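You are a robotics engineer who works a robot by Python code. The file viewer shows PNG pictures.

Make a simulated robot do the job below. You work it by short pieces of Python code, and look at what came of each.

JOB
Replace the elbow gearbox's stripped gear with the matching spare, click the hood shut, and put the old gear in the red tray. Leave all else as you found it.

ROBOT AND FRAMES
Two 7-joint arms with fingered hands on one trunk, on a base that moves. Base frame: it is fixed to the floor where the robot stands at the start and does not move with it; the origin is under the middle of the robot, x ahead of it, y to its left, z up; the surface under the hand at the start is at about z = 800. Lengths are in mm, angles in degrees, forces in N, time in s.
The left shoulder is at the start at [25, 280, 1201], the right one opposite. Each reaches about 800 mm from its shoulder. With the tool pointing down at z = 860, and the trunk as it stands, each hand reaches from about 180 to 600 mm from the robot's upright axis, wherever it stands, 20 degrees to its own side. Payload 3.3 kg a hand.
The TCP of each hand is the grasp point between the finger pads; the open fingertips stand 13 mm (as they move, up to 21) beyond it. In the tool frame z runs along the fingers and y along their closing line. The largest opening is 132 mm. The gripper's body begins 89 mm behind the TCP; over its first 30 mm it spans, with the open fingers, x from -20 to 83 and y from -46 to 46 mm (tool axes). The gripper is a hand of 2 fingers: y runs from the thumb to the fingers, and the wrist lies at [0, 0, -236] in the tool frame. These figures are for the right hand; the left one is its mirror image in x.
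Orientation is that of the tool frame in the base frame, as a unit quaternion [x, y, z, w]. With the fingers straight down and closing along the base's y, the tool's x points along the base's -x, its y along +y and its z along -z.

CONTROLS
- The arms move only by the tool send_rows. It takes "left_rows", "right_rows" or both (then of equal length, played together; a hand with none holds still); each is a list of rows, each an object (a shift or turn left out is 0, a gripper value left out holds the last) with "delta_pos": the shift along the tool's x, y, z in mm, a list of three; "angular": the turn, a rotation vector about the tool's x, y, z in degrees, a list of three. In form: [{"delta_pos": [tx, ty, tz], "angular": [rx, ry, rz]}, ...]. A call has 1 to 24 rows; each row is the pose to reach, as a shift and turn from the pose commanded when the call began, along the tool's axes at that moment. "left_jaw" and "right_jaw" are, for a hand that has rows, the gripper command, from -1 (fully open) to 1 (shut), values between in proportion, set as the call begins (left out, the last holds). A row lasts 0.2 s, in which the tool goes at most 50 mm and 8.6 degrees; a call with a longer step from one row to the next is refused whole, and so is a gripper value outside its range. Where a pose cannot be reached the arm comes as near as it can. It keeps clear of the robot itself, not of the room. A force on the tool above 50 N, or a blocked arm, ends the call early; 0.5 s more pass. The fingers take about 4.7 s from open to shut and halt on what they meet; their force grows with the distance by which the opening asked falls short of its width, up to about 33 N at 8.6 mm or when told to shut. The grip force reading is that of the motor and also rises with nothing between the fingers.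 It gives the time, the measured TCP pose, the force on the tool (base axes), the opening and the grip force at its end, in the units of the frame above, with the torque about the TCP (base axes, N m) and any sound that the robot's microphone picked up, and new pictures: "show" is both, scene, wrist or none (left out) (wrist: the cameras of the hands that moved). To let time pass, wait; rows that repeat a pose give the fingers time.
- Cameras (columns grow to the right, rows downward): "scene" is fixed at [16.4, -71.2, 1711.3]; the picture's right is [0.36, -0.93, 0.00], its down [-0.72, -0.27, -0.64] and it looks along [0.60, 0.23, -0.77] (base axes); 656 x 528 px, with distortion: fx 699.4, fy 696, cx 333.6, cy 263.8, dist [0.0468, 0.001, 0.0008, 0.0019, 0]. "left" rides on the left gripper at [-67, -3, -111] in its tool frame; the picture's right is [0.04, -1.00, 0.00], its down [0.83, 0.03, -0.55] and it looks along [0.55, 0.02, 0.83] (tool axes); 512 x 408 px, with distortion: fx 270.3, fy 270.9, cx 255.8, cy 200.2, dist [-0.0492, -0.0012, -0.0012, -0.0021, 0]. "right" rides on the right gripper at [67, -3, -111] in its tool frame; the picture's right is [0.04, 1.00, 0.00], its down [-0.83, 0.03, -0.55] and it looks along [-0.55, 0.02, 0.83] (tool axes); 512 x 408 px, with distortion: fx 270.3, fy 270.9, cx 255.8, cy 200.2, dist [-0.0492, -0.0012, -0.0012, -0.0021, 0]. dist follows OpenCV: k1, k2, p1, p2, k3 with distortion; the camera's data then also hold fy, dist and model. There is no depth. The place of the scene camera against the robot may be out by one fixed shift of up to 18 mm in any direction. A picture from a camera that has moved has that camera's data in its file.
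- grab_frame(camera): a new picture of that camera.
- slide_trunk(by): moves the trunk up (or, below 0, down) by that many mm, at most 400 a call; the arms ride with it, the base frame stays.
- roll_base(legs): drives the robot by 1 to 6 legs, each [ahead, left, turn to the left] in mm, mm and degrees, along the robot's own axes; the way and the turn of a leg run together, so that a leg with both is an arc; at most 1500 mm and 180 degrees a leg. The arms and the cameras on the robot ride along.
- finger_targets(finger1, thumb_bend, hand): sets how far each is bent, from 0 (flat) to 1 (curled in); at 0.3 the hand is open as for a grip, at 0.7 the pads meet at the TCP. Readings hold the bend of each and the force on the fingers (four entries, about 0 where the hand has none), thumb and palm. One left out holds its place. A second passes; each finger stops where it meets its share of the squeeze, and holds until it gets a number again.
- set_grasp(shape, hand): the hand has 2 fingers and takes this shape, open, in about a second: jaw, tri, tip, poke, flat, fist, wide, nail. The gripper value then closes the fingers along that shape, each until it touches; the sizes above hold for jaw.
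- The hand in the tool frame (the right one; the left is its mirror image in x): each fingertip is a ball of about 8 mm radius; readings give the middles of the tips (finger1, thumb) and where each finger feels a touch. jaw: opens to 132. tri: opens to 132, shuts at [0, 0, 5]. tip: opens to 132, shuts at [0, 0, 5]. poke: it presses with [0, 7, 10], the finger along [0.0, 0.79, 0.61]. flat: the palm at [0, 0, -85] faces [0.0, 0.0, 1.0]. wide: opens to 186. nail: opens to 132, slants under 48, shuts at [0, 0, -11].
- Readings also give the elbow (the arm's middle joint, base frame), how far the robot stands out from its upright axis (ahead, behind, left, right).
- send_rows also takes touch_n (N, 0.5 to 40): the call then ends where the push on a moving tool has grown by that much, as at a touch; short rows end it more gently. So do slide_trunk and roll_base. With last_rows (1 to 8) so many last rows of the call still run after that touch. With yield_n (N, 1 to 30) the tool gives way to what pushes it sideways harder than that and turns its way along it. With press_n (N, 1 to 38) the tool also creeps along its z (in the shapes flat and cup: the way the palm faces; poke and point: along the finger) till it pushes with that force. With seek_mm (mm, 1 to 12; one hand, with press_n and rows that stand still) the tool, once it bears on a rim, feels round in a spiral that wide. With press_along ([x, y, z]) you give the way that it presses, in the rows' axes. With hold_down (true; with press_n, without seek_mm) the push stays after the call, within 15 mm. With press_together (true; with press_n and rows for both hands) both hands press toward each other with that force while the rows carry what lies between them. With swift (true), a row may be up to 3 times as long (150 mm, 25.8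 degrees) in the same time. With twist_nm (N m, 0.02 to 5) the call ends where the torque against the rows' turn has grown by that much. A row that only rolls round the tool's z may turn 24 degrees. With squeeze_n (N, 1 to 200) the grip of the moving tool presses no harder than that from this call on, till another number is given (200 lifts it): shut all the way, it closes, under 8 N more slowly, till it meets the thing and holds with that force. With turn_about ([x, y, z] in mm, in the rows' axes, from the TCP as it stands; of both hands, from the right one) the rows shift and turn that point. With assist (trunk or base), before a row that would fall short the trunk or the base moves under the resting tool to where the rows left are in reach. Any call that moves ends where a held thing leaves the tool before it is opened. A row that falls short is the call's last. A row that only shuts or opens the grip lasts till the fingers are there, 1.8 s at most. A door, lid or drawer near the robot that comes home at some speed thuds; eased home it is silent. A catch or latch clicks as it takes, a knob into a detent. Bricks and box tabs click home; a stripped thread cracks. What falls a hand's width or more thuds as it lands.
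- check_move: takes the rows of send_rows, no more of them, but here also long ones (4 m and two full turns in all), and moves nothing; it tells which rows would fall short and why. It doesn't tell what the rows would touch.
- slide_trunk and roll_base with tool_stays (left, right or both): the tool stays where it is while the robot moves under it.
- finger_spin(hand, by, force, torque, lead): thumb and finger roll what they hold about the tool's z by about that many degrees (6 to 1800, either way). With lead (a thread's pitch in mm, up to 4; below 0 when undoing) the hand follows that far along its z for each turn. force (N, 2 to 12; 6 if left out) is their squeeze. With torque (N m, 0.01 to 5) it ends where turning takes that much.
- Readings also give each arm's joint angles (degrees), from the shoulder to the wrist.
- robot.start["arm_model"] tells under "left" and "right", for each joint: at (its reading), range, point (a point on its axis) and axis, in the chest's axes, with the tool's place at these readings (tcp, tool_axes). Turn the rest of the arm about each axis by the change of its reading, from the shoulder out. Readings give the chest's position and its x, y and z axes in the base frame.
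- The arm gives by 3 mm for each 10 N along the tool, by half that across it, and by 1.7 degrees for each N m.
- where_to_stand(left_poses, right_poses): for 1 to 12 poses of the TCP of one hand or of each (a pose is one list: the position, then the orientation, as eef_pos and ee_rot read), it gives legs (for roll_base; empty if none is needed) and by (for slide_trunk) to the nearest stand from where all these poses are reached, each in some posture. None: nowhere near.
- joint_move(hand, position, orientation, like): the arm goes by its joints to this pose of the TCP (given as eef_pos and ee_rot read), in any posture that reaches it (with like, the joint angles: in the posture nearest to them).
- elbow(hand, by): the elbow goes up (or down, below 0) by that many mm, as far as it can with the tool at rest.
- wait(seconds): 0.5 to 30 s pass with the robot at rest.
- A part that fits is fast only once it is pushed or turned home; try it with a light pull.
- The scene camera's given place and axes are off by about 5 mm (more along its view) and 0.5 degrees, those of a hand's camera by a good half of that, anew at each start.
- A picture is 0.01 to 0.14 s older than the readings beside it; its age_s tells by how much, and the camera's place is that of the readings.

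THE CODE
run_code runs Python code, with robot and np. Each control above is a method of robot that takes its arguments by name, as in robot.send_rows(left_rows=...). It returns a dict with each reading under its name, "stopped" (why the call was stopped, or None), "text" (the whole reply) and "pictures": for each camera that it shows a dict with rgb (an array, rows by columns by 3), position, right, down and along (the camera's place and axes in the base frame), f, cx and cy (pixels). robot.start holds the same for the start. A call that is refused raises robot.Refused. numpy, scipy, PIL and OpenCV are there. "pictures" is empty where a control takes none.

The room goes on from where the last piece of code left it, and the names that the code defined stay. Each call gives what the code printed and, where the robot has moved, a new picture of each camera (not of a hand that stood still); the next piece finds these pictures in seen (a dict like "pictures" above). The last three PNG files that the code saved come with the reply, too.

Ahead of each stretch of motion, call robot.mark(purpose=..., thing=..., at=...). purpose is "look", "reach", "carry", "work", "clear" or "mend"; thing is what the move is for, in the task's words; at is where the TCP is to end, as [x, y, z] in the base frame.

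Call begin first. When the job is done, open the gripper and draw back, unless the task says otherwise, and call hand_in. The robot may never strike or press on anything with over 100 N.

Request:
begin()

```text
The code runs in /workdir/runs/start0.
time: 0.0
left_eef_pos: [261.0, 111.8, 1100.3]
left_ee_rot: [-0.001, 1.0, 0.0, 0.0]
left_ft_force: [0.8, 0.0, -0.5]
left_moment: [-0.01, 0.0, -0.02]
left_width: 132.0
left_grip_force: 0.1
left_shape: jaw
left_bend: [0.3, 0.3]
left_finger forces: [0.1, 0.0, 0.1, 0.0, 0.0, 0.0]
left_fingertips: [[-0.1, 73.7, 5.0], [0.5, -74.7, 5.2]]
left_joint angles: [140.3, 15.0, -94.4, 120.3, -70.1, 44.4, -68.3]
left_elbow: [214.6, 327.3, 1417.1]
right_eef_pos: [371.6, -170.5, 996.8]
right_ee_rot: [0.0, 1.0, 0.0, -0.001]
right_ft_force: [-0.2, -0.1, 0.2]
right_moment: [0.03, 0.02, 0.04]
right_width: 131.9
right_grip_force: 0.1
right_shape: jaw
right_bend: [0.3, 0.3]
right_finger forces: [0.0, 0.1, 0.0, 0.0, 0.0, 0.1]
right_fingertips: [[0.2, 73.9, 5.3], [-1.2, -73.1, 5.0]]
right_joint angles: [123.1, 19.4, -111.0, 106.5, -72.1, 25.6, 85.7]
right_elbow: [271.8, -351.5, 1340.3]
trunk travel left (down, up): [-483.0, 278.0]
robot x, y, heading: [-2.4, 4.2, -0.0]
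stands out: [412.0, 280.0, 386.0, 414.0]
chest position: [9.9, -0.6, 1201.0]
chest axes: [[0.9996, 0.0, -0.0273], [0.0, 1.0, 0.0002], [0.0273, -0.0002, 0.9996]]
at 0 s; pictures: scene, right, left
```

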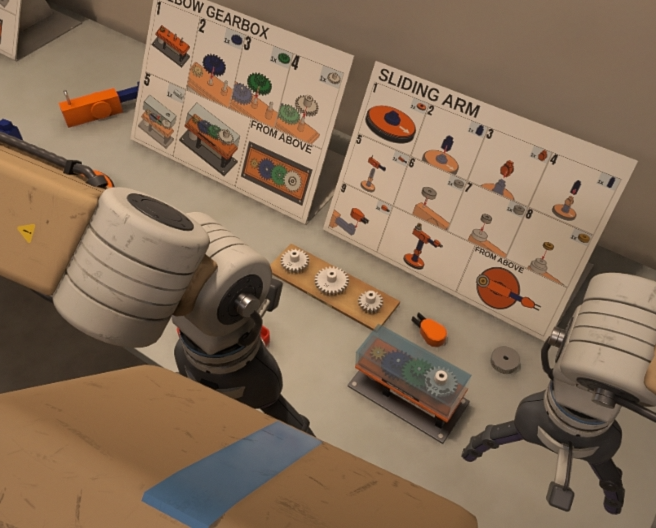

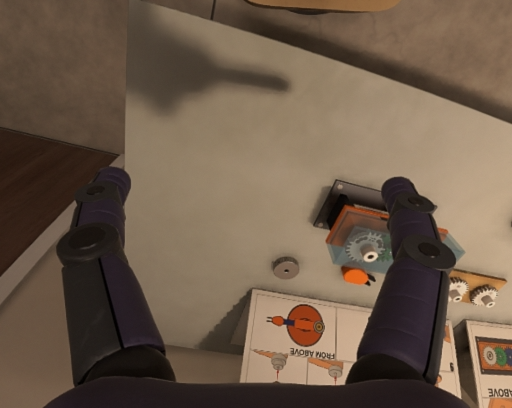

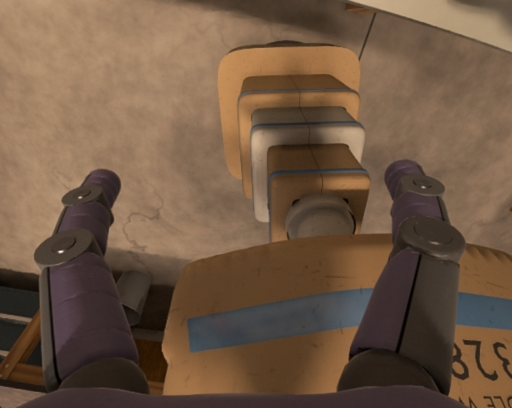

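```python
import cv2, numpy as np
from PIL import Image
st=robot.start
print(st.keys())
P=st['pictures']
for k,p in P.items():
    print(k,{a:(b if a!='rgb' else b.shape) for a,b in p.items()})
def crop(p,box,s,name):
    im=Image.fromarray(p['rgb'] if isinstance(p,dict) else p).crop(box)
    im=im.resize((int(im.width*s),int(im.height*s)),Image.LANCZOS); im.save(name)
crop(P['scene'],(120,0,370,230),5,'a.png')
crop(P['scene'],(250,230,540,460),4.5,'b.png')
crop(P['right'],(260,160,512,340),5,'c.png')
print(st['arm_model'])
```

```text
dict_keys(['stopped', 'text', 'time', 'left_eef_pos', 'left_ee_rot', 'left_ft_force', 'left_moment', 'left_width', 'left_grip_force', 'left_shape', 'left_bend', 'left_finger forces', 'left_fingertips', 'left_joint angles', 'left_elbow', 'right_eef_pos', 'right_ee_rot', 'right_ft_force', 'right_moment', 'right_width', 'right_grip_force', 'right_shape', 'right_bend', 'right_finger forces', 'right_fingertips', 'right_joint angles', 'right_elbow', 'trunk travel left (down, up)', 'robot x, y, heading', 'stands out', 'chest position', 'chest axes', 'pictures', 'arm_model'])
scene {'position': array([  16.4,  -71.2, 1711.3]), 'right': array([ 0.3569, -0.9342,  0.    ]), 'down': array([-0.7187, -0.2746, -0.6388]), 'along': array([ 0.5967,  0.228 , -0.7694]), 'f': 699.4, 'cx': 333.6, 'cy': 263.8, 'fy': 696.0, 'dist': array([0.0468, 0.001 , 0.0008, 0.0019, 0.    ]), 'model': 'radial', 'age_s': 0.035, 'rgb': (528, 656, 3)}
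right {'position': array([ 305.6, -171.7, 1107.6]), 'right': array([-0.0387,  0.9993, -0.0023]), 'down': array([0.8346, 0.0337, 0.55  ]), 'along': array([ 0.5496,  0.0194, -0.8352]), 'f': 270.3, 'cx': 255.8, 'cy': 200.2, 'fy': 270.9, 'dist': array([-0.0492, -0.0012, -0.0012, -0.0021,  0.    ]), 'model': 'radial', 'age_s': 0.039, 'rgb': (408, 512, 3)}
left {'position': array([ 326.6,  109.2, 1212. ]), 'right': array([-0.0401, -0.9992, -0.0011]), 'down': array([-0.8313,  0.0328,  0.5548]), 'along': array([-0.5543,  0.0232, -0.832 ]), 'f': 270.3, 'cx': 255.8, 'cy': 200.2, 'fy': 270.9, 'dist': array([-0.0492, -0.0012, -0.0012, -0.0021,  0.    ]), 'model': 'radial', 'age_s': 0.018, 'rgb': (408, 512, 3)}
{'left': {'at': [140.26, 14.95, -94.42, 120.34, -70.07, 44.35, -68.33], 'range': [[-66.0, 170.0], [-23.0, 147.0], [-147.0, 147.0], [2.0, 144.0], [-84.0, 84.0], [-115.0, 115.0], [-172.0, 172.0]], 'point': [[15.8, 214.4, 0.8], [15.8, 280.5, 0.8], [69.6, 303.0, 65.9], [201.3, 328.4, 222.0], [196.1, 130.5, 193.4], [243.6, 112.2, 144.1], [245.2, 112.2, 89.2]], 'axis': [[0.0, -1.0, 0.0002], [-0.7711, 0.0001, 0.6367], [-0.6151, -0.2582, -0.745], [0.7562, 0.0743, -0.6501], [-0.6436, 0.2638, -0.7184], [0.3688, 0.9294, 0.0109], [-0.0296, 0.0, 0.9996]], 'slides': [False, False, False, False, False, False, False], 'tcp': [250.6, 112.2, -92.1], 'tool_axes': [[-0.9996, -0.0003, -0.0296], [-0.0003, 1.0, 0.0], [0.0296, 0.0, -0.9996]]}, 'right': {'at': [123.05, 19.37, -110.99, 106.53, -72.11, 25.64, 85.72], 'range': [[-66.0, 170.0], [-23.0, 147.0], [-147.0, 147.0], [2.0, 144.0], [-84.0, 84.0], [-115.0, 115.0], [-172.0, 172.0]], 'point': [[15.8, -213.9, 0.9], [15.8, -279.9, 0.9], [84.7, -308.9, 46.1], [258.5, -351.6, 147.9], [325.5, -167.6, 107.1], [357.9, -169.9, 44.2], [359.5, -170.0, -10.8]],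 'axis': [[0.0, -1.0, 0.0002], [0.5483, -0.0002, -0.8363], [0.789, -0.3316, 0.5173], [-0.4126, 0.3381, 0.8459], [0.8859, -0.0673, 0.459], [0.0751, 0.9972, 0.0012], [0.0293, -0.001, -0.9996]], 'slides': [False, False, False, False, False, False, False], 'tcp': [364.9, -170.2, -192.0], 'tool_axes': [[-0.9996, 0.0004, -0.0293], [0.0005, 1.0, -0.001], [0.0293, -0.001, -0.9996]]}}
at 0 s; pictures: a.png, b.png, c.png
```

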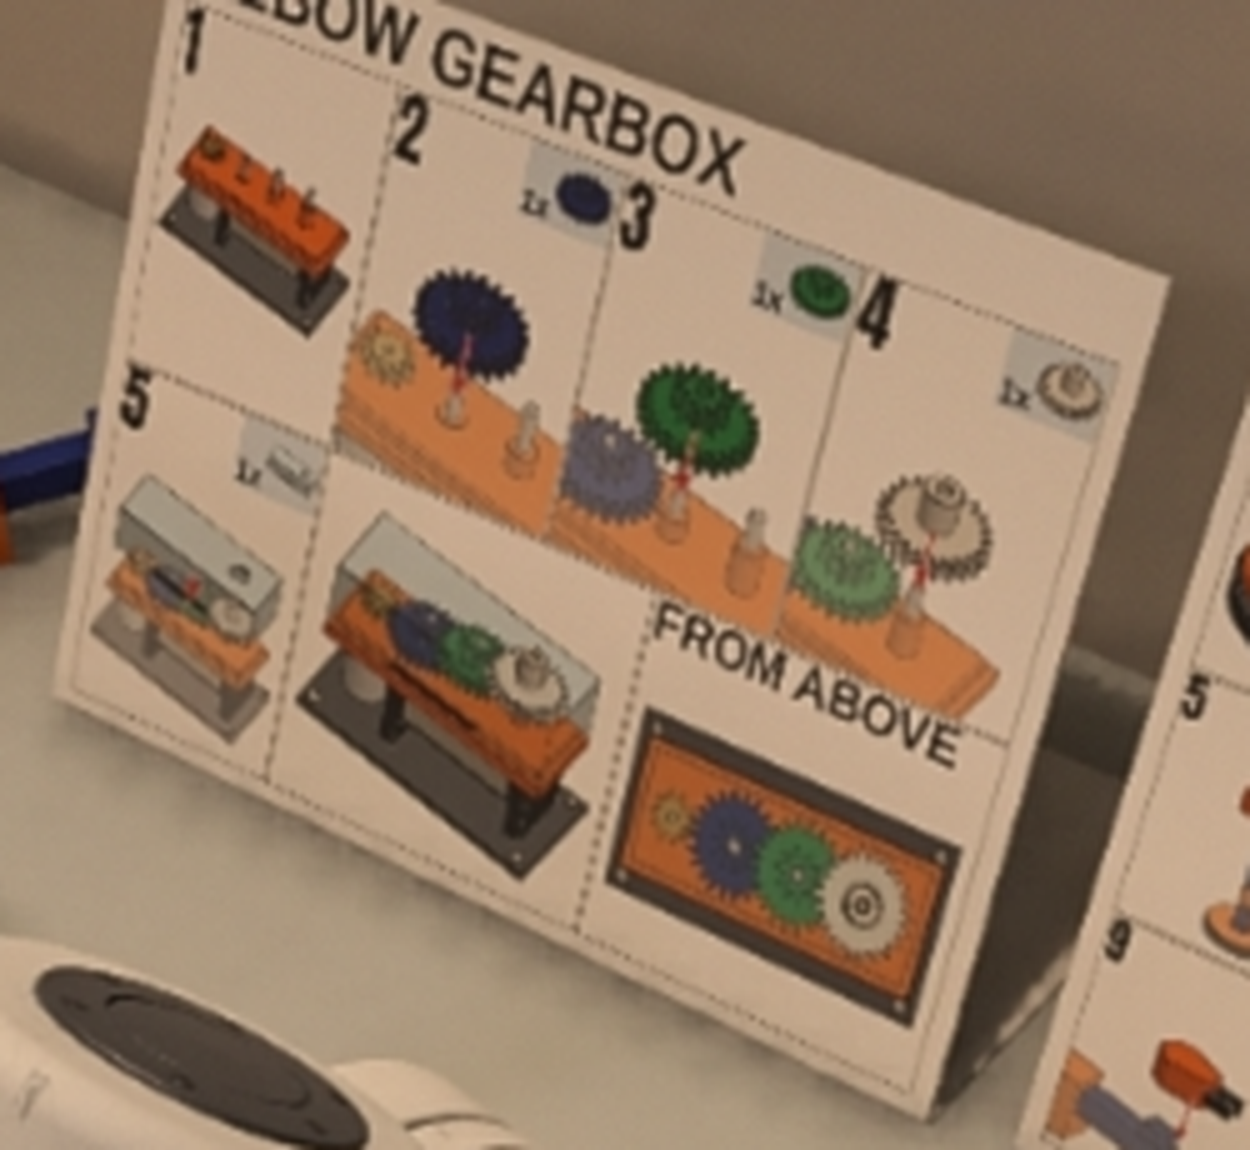

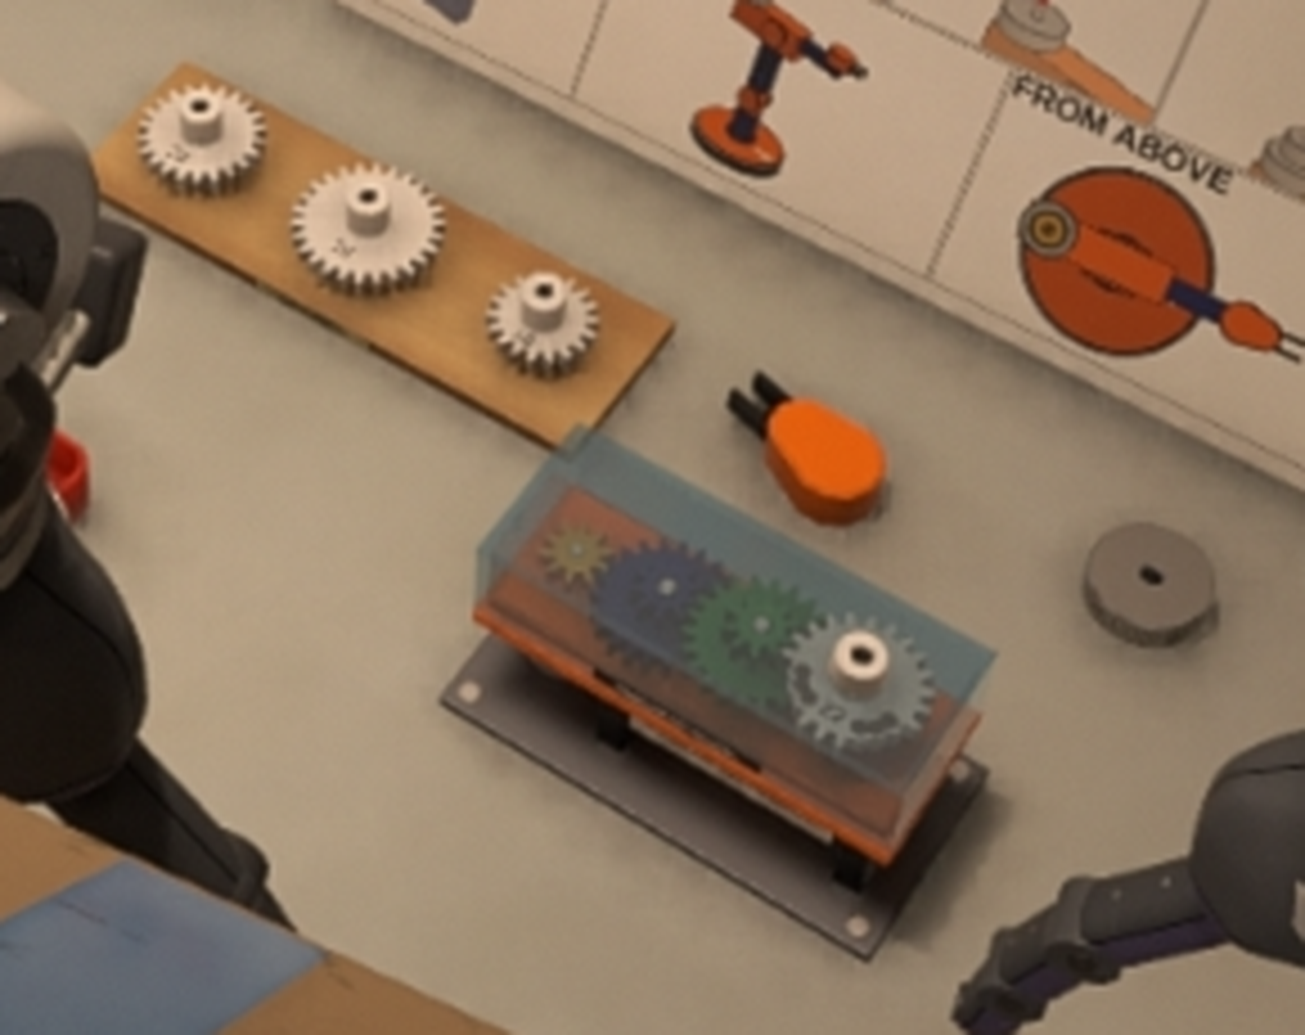

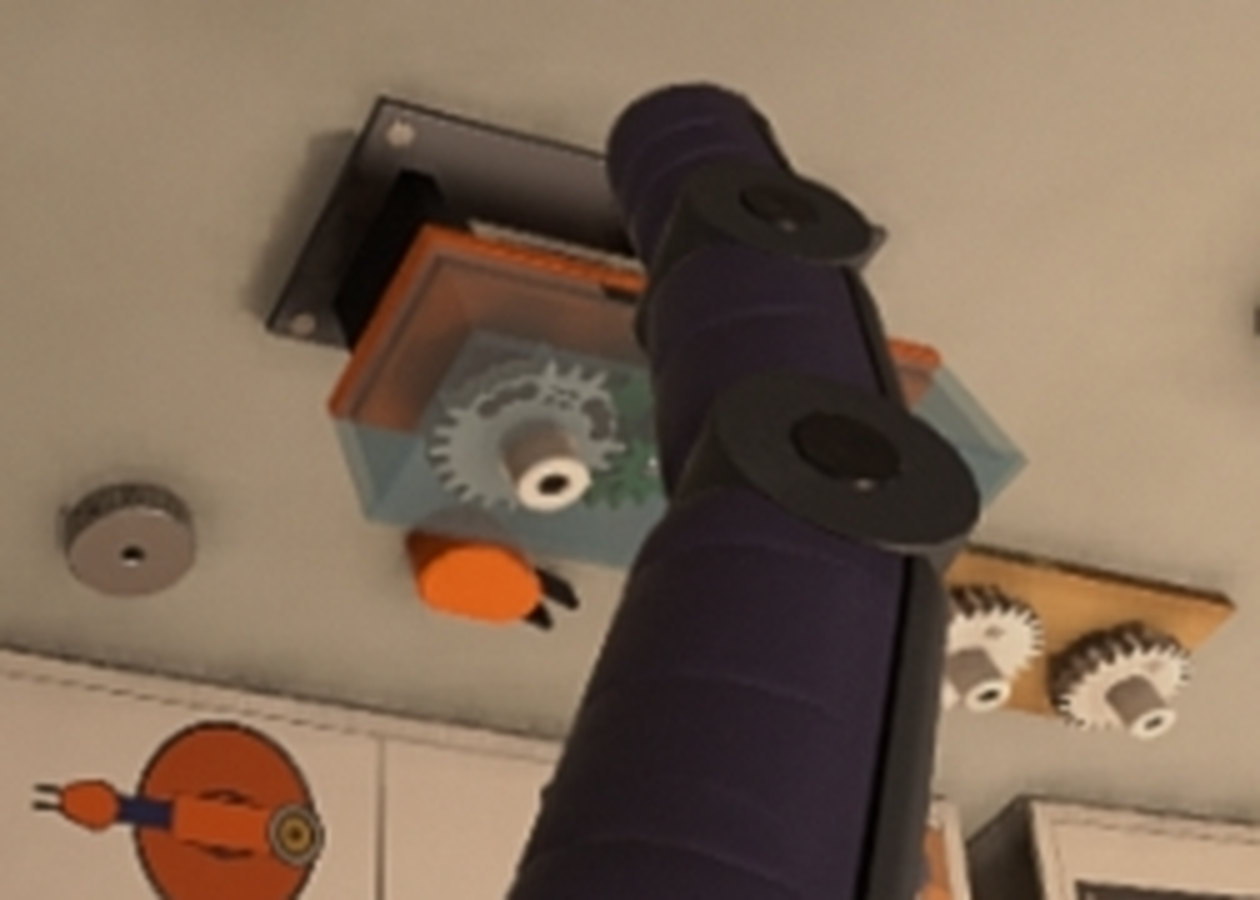

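```python
from scipy.spatial.transform import Rotation as Rot
def K(p): return np.array([[p['f'],0,p['cx']],[0,p['fy'],p['cy']],[0,0,1.]])
def Rc(p): return np.array([p['right'],p['down'],p['along']]).T
def ray(p,uv):
    x=cv2.undistortPoints(np.array([[uv]],float),K(p),np.array(p['dist'],float))[0,0]
    d=Rc(p)@np.array([x[0],x[1],1]); return d/np.linalg.norm(d)
def onz(p,uv,z):
    d=ray(p,uv); o=np.array(p['position']); return o+d*(z-o[2])/d[2]
def proj(p,X):
    X=np.atleast_2d(np.array(X,float)); Y=(X-p['position'])@Rc(p)
    return cv2.projectPoints(Y,np.zeros(3),np.zeros(3),K(p),np.array(p['dist'],float))[0][:,0]
def tri(obs):
    A=np.zeros((3,3));b=np.zeros(3)
    for p,uv in obs:
        d=ray(p,uv);M=np.eye(3)-np.outer(d,d);A+=M;b+=M@p['position']
    X=np.linalg.solve(A,b)
    return X,[float(np.linalg.norm(np.cross(X-p['position'],ray(p,uv)))) for p,uv in obs]
def avg(cam,n=8):
    fs=[robot.grab_frame(camera=cam)['pictures'][cam] for i in range(n)]
    p=dict(fs[-1]); p['rgb']=np.mean([f['rgb'].astype(float) for f in fs],0).round().astype(np.uint8)
    print('diff',np.abs(fs[0]['rgb'].astype(float)-fs[1]['rgb']).mean())
    return p
np.set_printoptions(precision=1,suppress=True)
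S0=avg('scene'); R0=avg('right')
def zoom(p,box,s,name=None,interp=cv2.INTER_CUBIC):
    im=(p['rgb'] if isinstance(p,dict) else p)[box[1]:box[3],box[0]:box[2]]
    im=cv2.resize(im,None,fx=s,fy=s,interpolation=interp)
    if name: Image.fromarray(im).save(name)
    return im
zoom(S0,(270,235,410,335),9,'a.png')
zoom(S0,(340,315,480,450),9,'b.png')
zoom(R0,(305,170,405,290),10,'c.png')
def b(u,v): return (250+u/4.5-.5,230+v/4.5-.5)
def c(u,v): return (260+u/5-.5,160+v/5-.5)
for n,s,r in [('hub',b(861,655),c(553,484)),('basecorner',b(868,958),c(381,99)),('screw',b(857,925),c(400,132)),('disc',b(1151,574),c(132,554)),('sp1',b(200,106),c(1154,722)),('sp2',b(368,197),c(988,696)),('hoodfarR',b(996,655),c(368,520)),('hoodfarL',b(578,424),c(1027,461)),('deckNR',b(888,858),c(427,228))]:
    print(n,tri([(S0,s),(R0,r)]))
```

```text
diff 0.81423129927322
diff 4.538211997038399
hub (array([524.5, -31.6, 885.7]), [0.5686269927531186, 0.5686269927532316])
basecorner (array([478.5, -57.7, 789. ]), [1.1034605345386919, 1.1034605345386974])
screw (array([486.6, -51.6, 792.2]), [0.9874251964974279, 0.9874251964976315])
disc (array([ 641.6, -110.1,  802.6]), [0.16702213501229815, 0.1670221350122439])
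sp1 (array([695.1, 260.3, 830.1]), [2.5446809666688317, 2.5446809666686967])
sp2 (array([677.9, 186.8, 830.1]), [1.6798229137472431, 1.6798229137472531])
hoodfarR (array([543.8, -69.4, 878.9]), [0.07773590117516221, 0.07773590117536501])
hoodfarL (array([534.9,  75.2, 899.7]), [25.835524588415662, 25.8355245884156])
deckNR (array([489.5, -55.4, 834.4]), [1.1305639566051882, 1.130563956605273])
at 0 s; pictures: a.png, b.png, c.png
```

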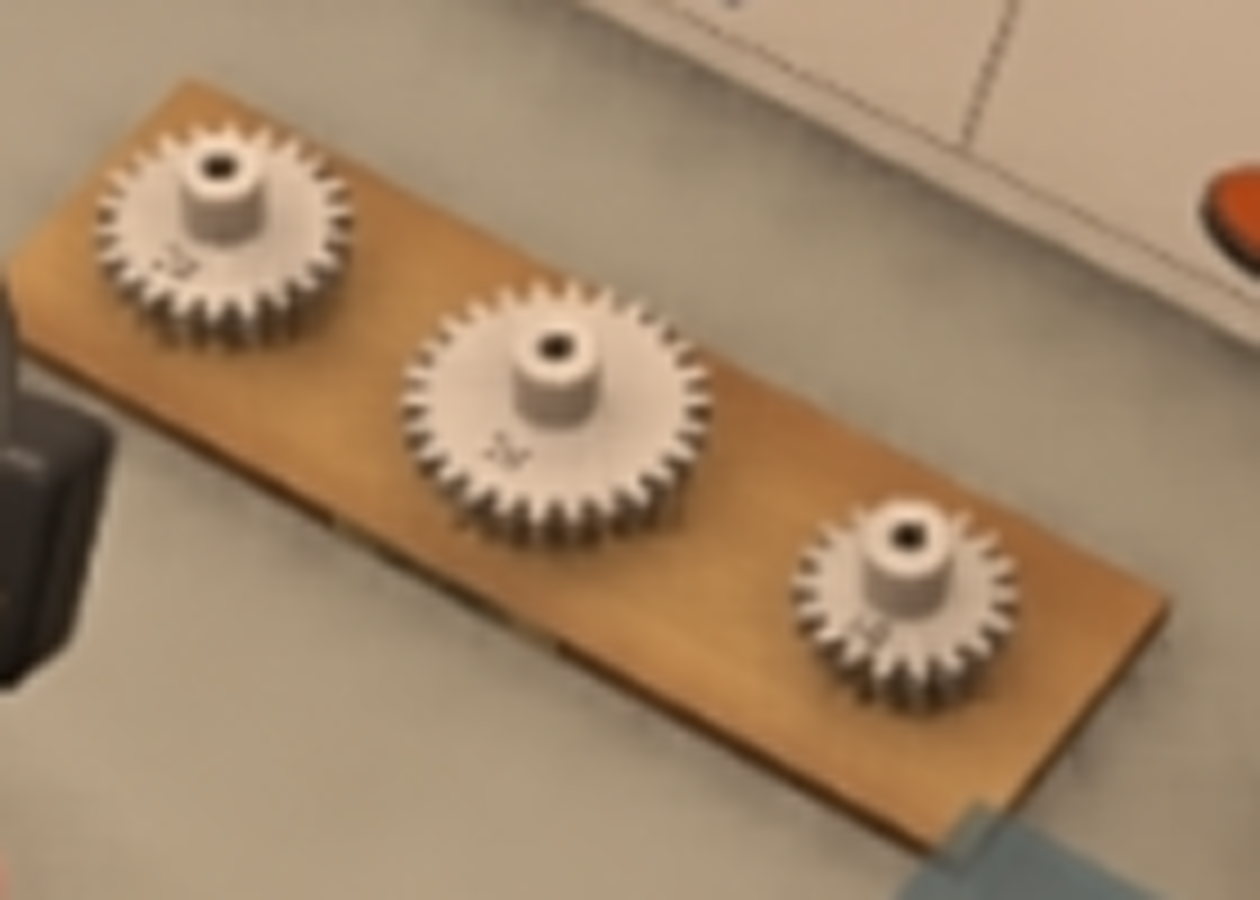

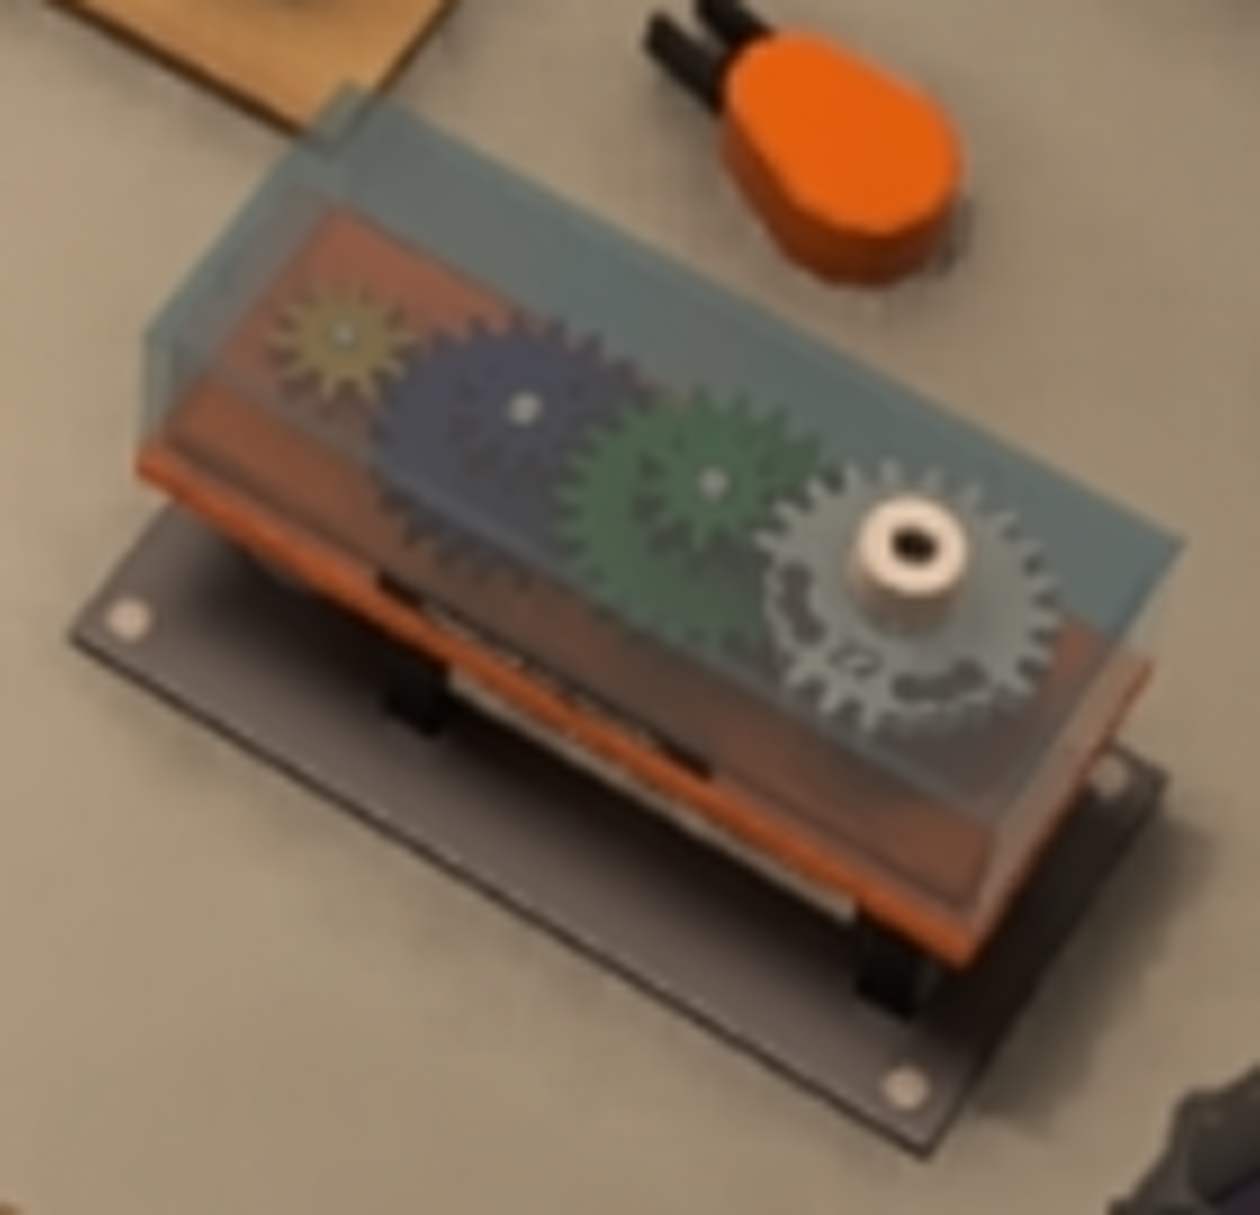

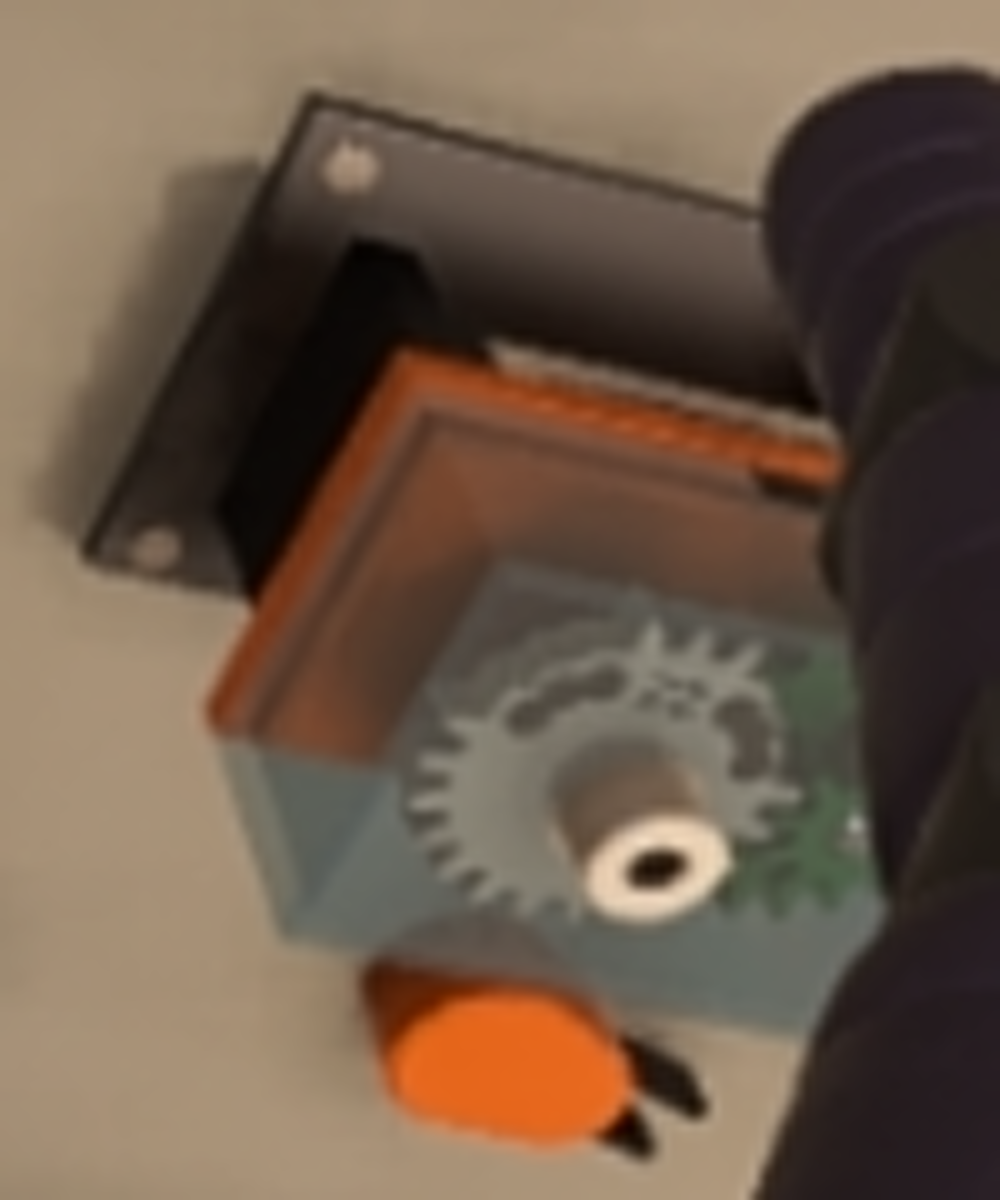

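```python
def zb(box,s):
    return lambda u,v:(box[0]+(u+.5)/s-.5,box[1]+(v+.5)/s-.5)
b=zb((340,315),9); c=zb((305,170),10)
for n,s,r in [('hub',b(911,545),c(656,868)),('screwNR',b(905,1087),c(351,168)),('screwFR',b(1110,775),c(155,548)),('hoodFR',b(1186,540),c(285,941)),('hoodNR',b(1000,828),c(495,555)),('deckNRbot',b(965,968),c(400,345)),('deckFRtop',b(1156,662),c(213,735))]:
    print(n,tri([(S0,s),(R0,r)]))
for n,s in [('FR',b(1186,540)),('FL',b(350,80)),('NL',b(143,338)),('NR',b(1000,828))]:
    print(n,onz(S0,s,878))
for n,s in [('NL',b(129,620)),('NR',b(905,1087)),('FR',b(1110,775))]:
    print('screw',n,onz(S0,s,792))
def ortho(p,z,xr,yr,s=2,name=None,grid=50):
    xs=np.arange(xr[1],xr[0],-1/s); ys=np.arange(yr[1],yr[0],-1/s)
    Y,X=np.meshgrid(ys,xs); pts=np.stack([X,Y,np.full_like(X,z)],-1).reshape(-1,3)
    Yc=(pts-p['position'])@Rc(p); x=Yc[:,0]/Yc[:,2]; y=Yc[:,1]/Yc[:,2]; r2=x*x+y*y
    k1,k2,p1,p2,k3=p['dist']; f=1+k1*r2+k2*r2*r2
    u=(x*f+2*p1*x*y+p2*(r2+2*x*x))*p['f']+p['cx']; v=(y*f+p1*(r2+2*y*y)+2*p2*x*y)*p['fy']+p['cy']
    bad=(Yc[:,2]<=0)|(r2>2.6); u[bad]=-10
    im=cv2.remap(p['rgb'],u.reshape(X.shape).astype(np.float32),v.reshape(X.shape).astype(np.float32),cv2.INTER_CUBIC)
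    if grid:
        ov=im.copy()
        for gx in range(int(np.ceil(xr[0]/grid))*grid,int(xr[1])+1,grid):
            r=int(round((xr[1]-gx)*s)); cv2.line(ov,(0,r),(im.shape[1],r),(0,255,255),1); cv2.putText(ov,str(gx),(2,r-2),0,.45,(255,255,0),1);cv2.putText(im,str(gx),(2,r-2),0,.45,(255,255,0),1)
        for gy in range(int(np.ceil(yr[0]/grid))*grid,int(yr[1])+1,grid):
            cc=int(round((yr[1]-gy)*s)); cv2.line(ov,(cc,0),(cc,im.shape[0]),(0,255,255),1); cv2.putText(ov,str(gy),(cc+2,12),0,.45,(255,255,0),1);cv2.putText(im,str(gy),(cc+2,12),0,.45,(255,255,0),1)
        im=cv2.addWeighted(im,.7,ov,.3,0)
    if name: Image.fromarray(im).save(name)
    return im
ortho(S0,787,(200,950),(-450,600),1.2,'a.png');ortho(R0,787,(200,950),(-450,600),1.2,'b.png');
zoom(S0,(130,270,330,420),6,'c.png');
```

```text
hub (array([524.3, -31.6, 885.8]), [0.5053403333490181, 0.5053403333490525])
screwNR (array([485.7, -52.1, 794.2]), [0.5886410017365862, 0.5886410017365828])
screwFR (array([549.6, -68.5, 796.3]), [0.4570389624077186, 0.45703896240756037])
hoodFR (array([544.4, -69.6, 879. ]), [0.4634881234079307, 0.4634881234078374])
hoodNR (array([489.7, -55.6, 873.2]), [1.0187105869002582, 1.0187105869004194])
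deckNRbot (array([487.2, -56.2, 834.6]), [0.5543308260892633, 0.5543308260892943])
deckFRtop (array([544.9, -70.4, 841.8]), [0.4293532420746687, 0.4293532420744965])
FR [545.5 -69.9 878. ]
FL [580.7  75.1 878. ]
NL [522.8  89.6 878. ]
NR [488.1 -56.1 878. ]
screw NL [522.3  89.7 792. ]
screw NR [487.5 -52.1 792. ]
screw FR [552.6 -68.7 792. ]
at 0 s; pictures: a.png, b.png, c.png
```

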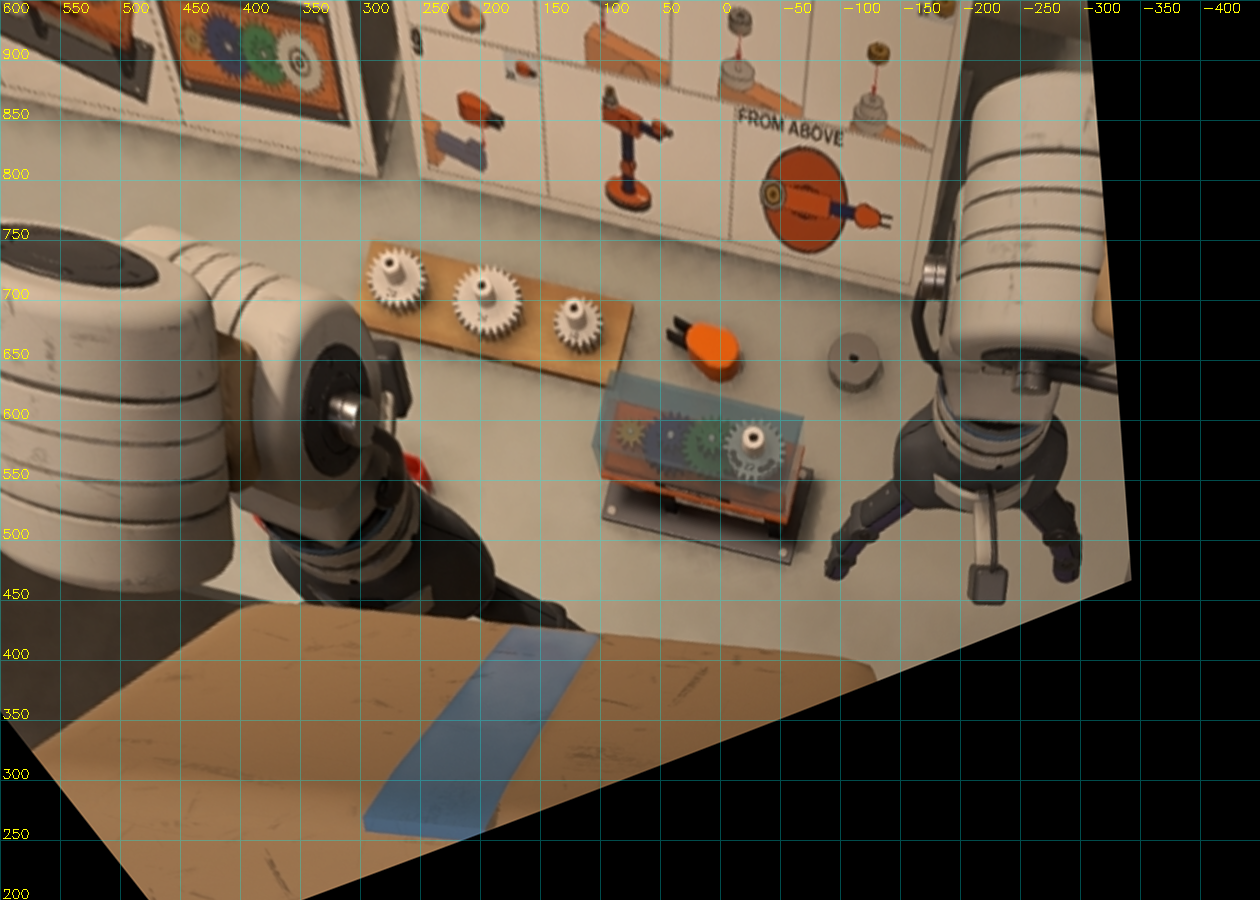

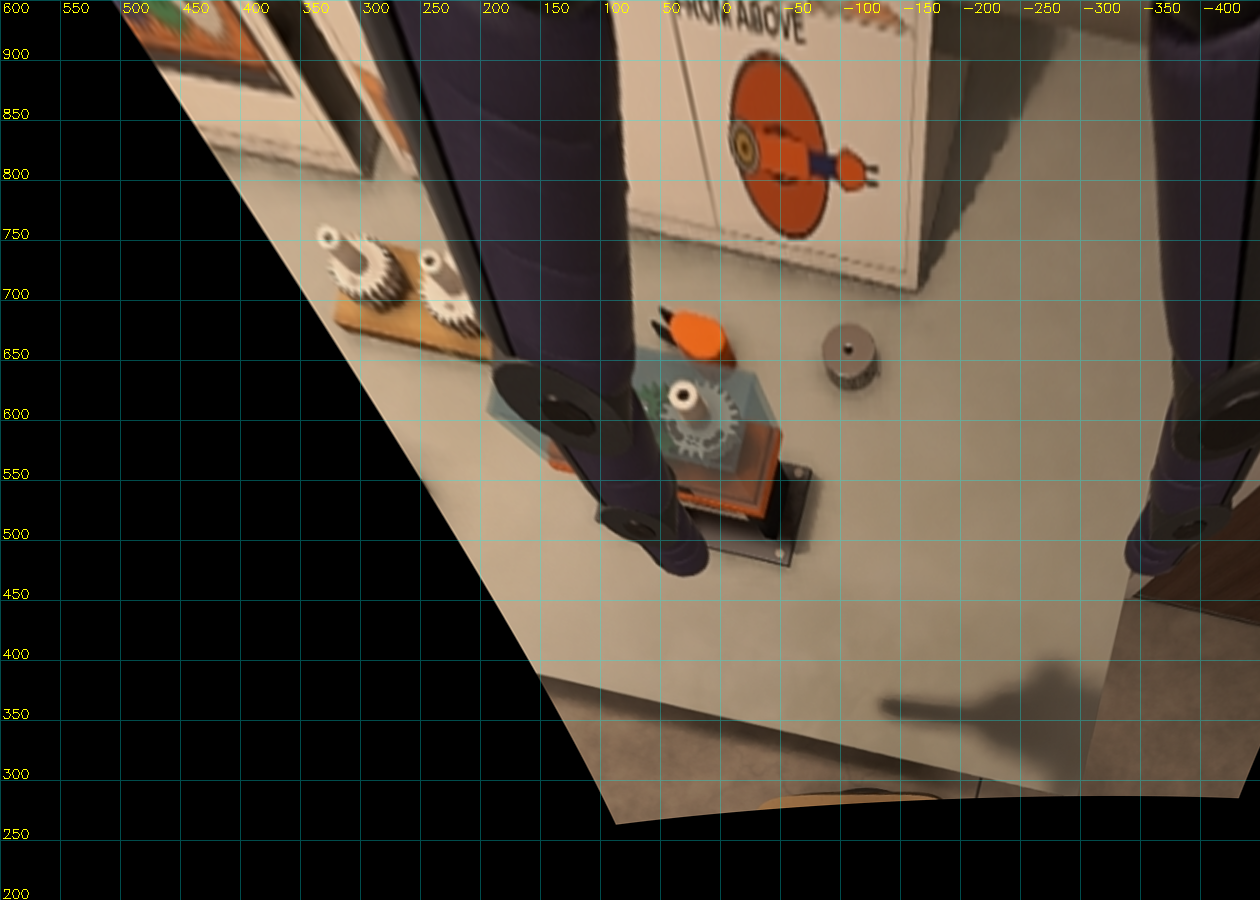

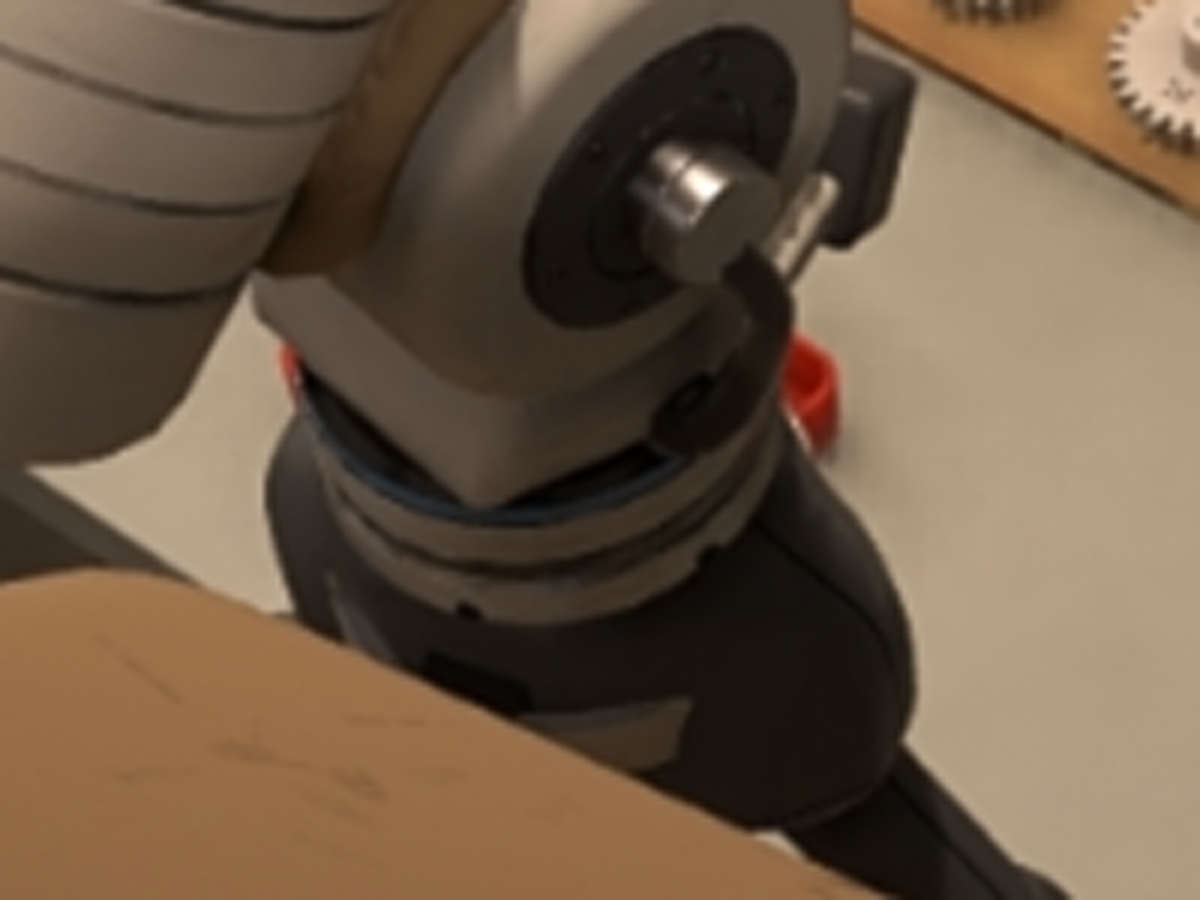

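```python
def Rdown(psi):
    a=np.radians(psi); x=np.array([np.cos(a),np.sin(a),0]); z=np.array([0,0,-1.]); return Rot.from_matrix(np.array([x,np.cross(z,x),z]).T)
def pose(p,psi): return list(map(float,p))+list(map(float,Rdown(psi).as_quat()))
for lp in (256.5,300,346.5):
    r=robot.where_to_stand(left_poses=[pose((524,-32,880),lp),pose((524,-32,950),lp),pose((530,310,820),lp),pose((695,260,822),lp),pose((695,260,900),lp)],right_poses=[pose((534,10,860),256.5),pose((534,10,950),256.5),pose((450,-270,950),256.5)])
    print(lp,r['text'])
cur={'left':(np.array(st['left_eef_pos']),Rot.from_quat(st['left_ee_rot'])),'right':(np.array(st['right_eef_pos']),Rot.from_quat(st['right_ee_rot']))}
def row(h,p,R):
    p0,R0_=cur[h]
    return {'delta_pos':[float(v) for v in R0_.inv().apply(np.array(p,float)-p0)],'angular':[float(v) for v in np.degrees((R0_.inv()*R).as_rotvec())]}
for lp in (256.5,300,346.5):
    print(lp,robot.check_move(left_rows=[row('left',p,Rdown(lp)) for p in [(450,300,1000),(524,-32,950),(524,-32,880),(524,-32,950),(530,310,900),(530,310,820),(695,260,900),(695,260,822)]])['text'])
print(robot.check_move(right_rows=[row('right',p,Rdown(256.5)) for p in [(534,10,950),(534,10,860),(534,10,950),(450,-270,950)]])['text'])
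```

```text
256.5 legs: [[225.0, 75.0, 0.0], [0.0, 0.0, -15.0]]
by: 0.0
300 legs: [[225.0, 75.0, 0.0], [0.0, 0.0, -15.0]]
by: 0.0
346.5 legs: None
by: None
256.5 left hand would fall short: row 2, 3, 4, 5, 7, 8 (row 2: the arm would meet the robot's body; short by 122.0 mm and 0.0 degrees; no clear posture reaches the last pose from here; it does with the base 200.0 mm ahead and 0.0 to the left; with assist the robot looks for a place from which the rows are in reach)
left fingertips at the last pose, as now bent (base frame): [[622.0, 277.0, 818.0], [767.0, 242.0, 818.0]]
300 left hand would fall short: row 2, 3, 4, 5, 7, 8 (row 2: the arm would meet the robot's body; short by 123.0 mm and 0.0 degrees; no clear posture reaches the last pose from here; it does with the base 200.0 mm ahead and 0.0 to the left; with assist the robot looks for a place from which the rows are in reach)
left fingertips at the last pose, as now bent (base frame): [[630.0, 223.0, 818.0], [759.0, 297.0, 818.0]]
346.5 left hand would fall short: row 2, 3, 4, 5, 7, 8 (row 2: the arm would meet the robot's body; short by 125.0 mm and 0.0 degrees; no clear posture reaches the last pose from here; it does with the base 200.0 mm ahead and 0.0 to the left; with assist the robot looks for a place from which the rows are in reach)
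left fingertips at the last pose, as now bent (base frame): [[676.0, 188.0, 818.0], [711.0, 332.0, 818.0]]
right hand would fall short: row 1, 2, 3, 4 (row 1: the arm would meet the robot's body; short by 93.0 mm and 29.0 degrees; another posture of the arm reaches the last pose; with assist the robot looks for a place from which the rows are in reach)
right fingertips at the last pose, as now bent (base frame): [[377.0, -253.0, 946.0], [521.0, -287.0, 947.0]]
at 0 s; pictures: scene
```

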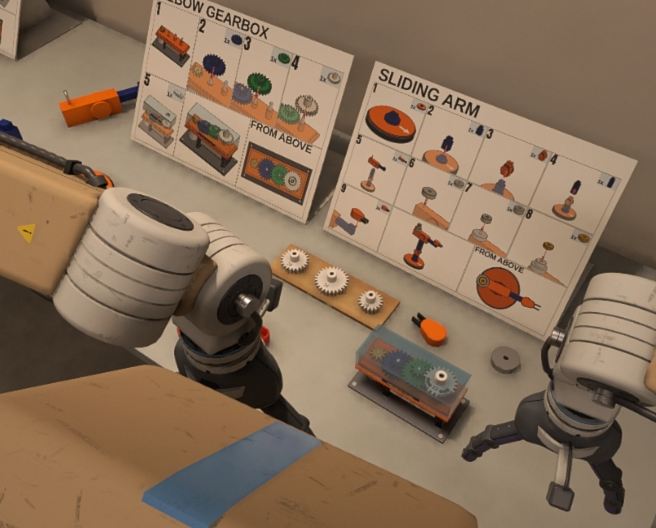

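```python
from scipy.optimize import least_squares
AM=st['arm_model']
def fk(h,q):
    m=AM[h]; R=np.eye(3); t=np.zeros(3); pts=[]
    for i in range(7):
        a=np.array(m['axis'][i]); p=np.array(m['point'][i]); pts.append(R@p+t)
        Ri=Rot.from_rotvec(a/np.linalg.norm(a)*np.radians(q[i]-m['at'][i])).as_matrix()
        t=t+R@(p-Ri@p); R=R@Ri
    return R@np.array(m['tcp'])+t,R@np.array(m['tool_axes']).T,np.array(pts)
for j4 in (2,20,30,45,60,90,120,144):
    q=list(AM['left']['at']);q[3]=j4
    _,_,pts=fk('left',q); print(j4,np.linalg.norm(pts[5]-pts[1]))
CA=np.array(st['chest axes']).T; CP=np.array(st['chest position'])
print(CA@fk('left',st['left_joint angles'])[0]+CP)
def chest(bx,by,hd,dz=0):
    Rz=Rot.from_euler('z',hd,degrees=True).as_matrix()
    return Rz@CA, Rz@(CP-np.array([-2.4,4.2,0]))+np.array([bx,by,dz])
def ik(h,p,R,ch,q0,w=0.02):
    A,c=ch; rg=np.array(AM[h]['range'])
    def f(q):
        t,M,_=fk(h,q)
        return np.r_[A@t+c-p,5*np.degrees(Rot.from_matrix(A@M@R.as_matrix().T).as_rotvec()),w*(q-q0)]
    s=least_squares(f,np.clip(q0,rg[:,0]+2.1,rg[:,1]-2.1),bounds=(rg[:,0]+2,rg[:,1]-2))
    return s.x,np.linalg.norm(s.fun[:6]),A@fk(h,s.x)[2][3]+c
for stand in [(130,40,-13.5,0),(160,60,-13.5,0),(130,40,-13.5,-80)]:
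    ch=chest(*stand); print(stand)
    q=np.array(st['left_joint angles'])
    for p in [(500,250,1000),(524,-32,950),(524,-32,878),(530,310,820),(695,260,900),(695,260,822)]:
        q,e,el=ik('left',np.array(p),Rdown(256.5),ch,q); print(' L',p,q,round(e,1),el)
    q=np.array(st['right_joint angles'])
    for p in [(534,10,950),(534,10,860),(470,-300,950)]:
        q,e,el=ik('right',np.array(p),Rdown(256.5),ch,q); print(' R',p,q,round(e,1),el)
L0=avg('left',4); zoom(L0,(150,0,512,300),3.5,'a.png');
for uv in [(218,55),(360,50),(290,43)]: print([onz(L0,uv,z) for z in (200,300)])
```

```text
2 518.6548445761783
20 519.9019529484776
30 515.240634419377
45 501.1767364768833
60 478.87678867688135
90 411.46437302757096
120 318.58293972615263
144 232.17925424153262
[ 258.   111.7 1102.6]
(130, 40, -13.5, 0)
 L (500, 250, 1000) [ 129.3   46.5 -113.   129.2  -78.2   23.1  -10.2] 0.0 [ 441.7  447.6 1327.6]
 L (524, -32, 950) [ 114.3  -10.3 -114.6   75.1  -67.7   29.    -3.8] 0.0 [ 460.7  164.7 1300.4]
 L (524, -32, 878) [ 105.   -11.7 -119.2   73.2  -62.7   21.7   -3.3] 0.0 [ 470.3  156.4 1254. ]
 L (530, 310, 820) [ 110.8   48.4 -140.8  115.1  -52.1   -2.5  -29.9] 0.0 [ 466.6  454.3 1249.7]
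 L (695, 260, 900) [ 112.2   22.2 -144.8   67.   -52.2   34.8  -42.7] 0.0 [ 502.6  331.8 1277.8]
 L (695, 260, 822) [ 100.7   20.9 -144.7   60.9  -45.8   30.5  -41.9] 0.0 [ 512.7  323.  1223.8]
 R (534, 10, 950) [ 108.5  -21.  -105.9   59.2  -74.5   24.    -7.7] 29.4 [ 367.  -176.2 1271.3]
 R (534, 10, 860) [ 90.  -21.  -98.9  51.6 -78.1   3.6 -16.7] 31.4 [ 375.8 -177.6 1190.7]
 R (470, -300, 950) [ 109.    30.5 -105.3   97.4  -82.    14.2  -24.2] 0.0 [ 309.4 -423.8 1274.6]
(160, 60, -13.5, 0)
 L (500, 250, 1000) [ 129.9   43.4 -110.5  136.2  -74.9   23.9    1. ] 0.0 [ 474.7  454.  1336.9]
 L (524, -32, 950) [ 116.2  -14.  -114.4   77.7  -64.7   29.9    3.2] 0.0 [ 477.9  168.8 1307. ]
 L (524, -32, 878) [ 106.7  -15.8 -119.7   75.6  -60.1   22.4    3.6] 0.0 [ 487.7  158.7 1260.3]
 L (530, 310, 820) [ 112.3   44.2 -144.   122.6  -49.1   -6.5  -21.3] 0.0 [ 504.4  457.5 1258.8]
 L (695, 260, 900) [ 115.5   23.7 -143.1   79.   -51.1   29.2  -34.9] 0.0 [ 527.1  359.8 1292.8]
 L (695, 260, 822) [ 104.1   22.3 -143.7   73.3  -44.9   23.9  -34.7] 0.0 [ 540.4  349.9 1239.8]
 R (534, 10, 950) [ 108.4  -21.  -103.7   61.6  -79.1   23.1   -6.8] 6.0 [ 396.9 -155.9 1271.6]
 R (534, 10, 860) [ 89.6 -21.  -97.9  54.2 -82.    2.8 -14.5] 7.9 [ 405.8 -157.6 1189.4]
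 R (470, -300, 950) [ 110.5   37.5 -105.8  106.4  -82.    13.4  -22.3] 0.0 [ 314.6 -429.9 1275.4]
(130, 40, -13.5, -80)
 L (500, 250, 1000) [ 143.8   43.3 -114.4  122.9  -82.    38.   -15.8] 0.0 [ 409.2  442.6 1296.3]
 L (524, -32, 950) [ 126.4  -11.3 -115.6   72.8  -68.7   42.3   -5.8] 0.0 [ 432.7  166.5 1272.7]
 L (524, -32, 878) [ 117.2  -10.7 -117.3   76.3  -64.1   32.1   -1.7] 0.0 [ 455.1  164.3 1232.5]
 L (530, 310, 820) [ 126.1   50.6 -139.4  121.6  -61.2    7.5  -26.5] 0.0 [ 442.5  468.  1217.3]
 L (695, 260, 900) [ 121.6   20.8 -145.    66.1  -60.5   42.5  -47.3] 0.0 [ 487.3  328.5 1241.3]
 L (695, 260, 822) [ 111.9   22.6 -143.2   66.5  -54.1   34.3  -44. ] 0.0 [ 502.7  333.1 1196.7]
 R (534, 10, 950) [ 127.   -21.  -116.4   64.9  -61.    44.9    2. ] 31.7 [ 335.6 -170.5 1264.4]
 R (534, 10, 860) [ 106.3  -21.  -104.9   58.5  -75.4   21.6   -8.6] 29.4 [ 369.3 -176.7 1182.1]
 R (470, -300, 950) [ 124.3   27.7 -111.8   95.5  -82.    28.2  -25.8] 0.0 [ 290.6 -406.7 1259.6]
diff 6.837991153492647
[array([239.8, 239.9, 200. ]), array([248.4, 227. , 300. ])]
[array([ 239.8, -235.8,  200. ]), array([ 248.4, -201.7,  300. ])]
[array([266.4,  -0.4, 200. ]), array([272.3,  10.4, 300. ])]
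at 0 s; pictures: a.png
```

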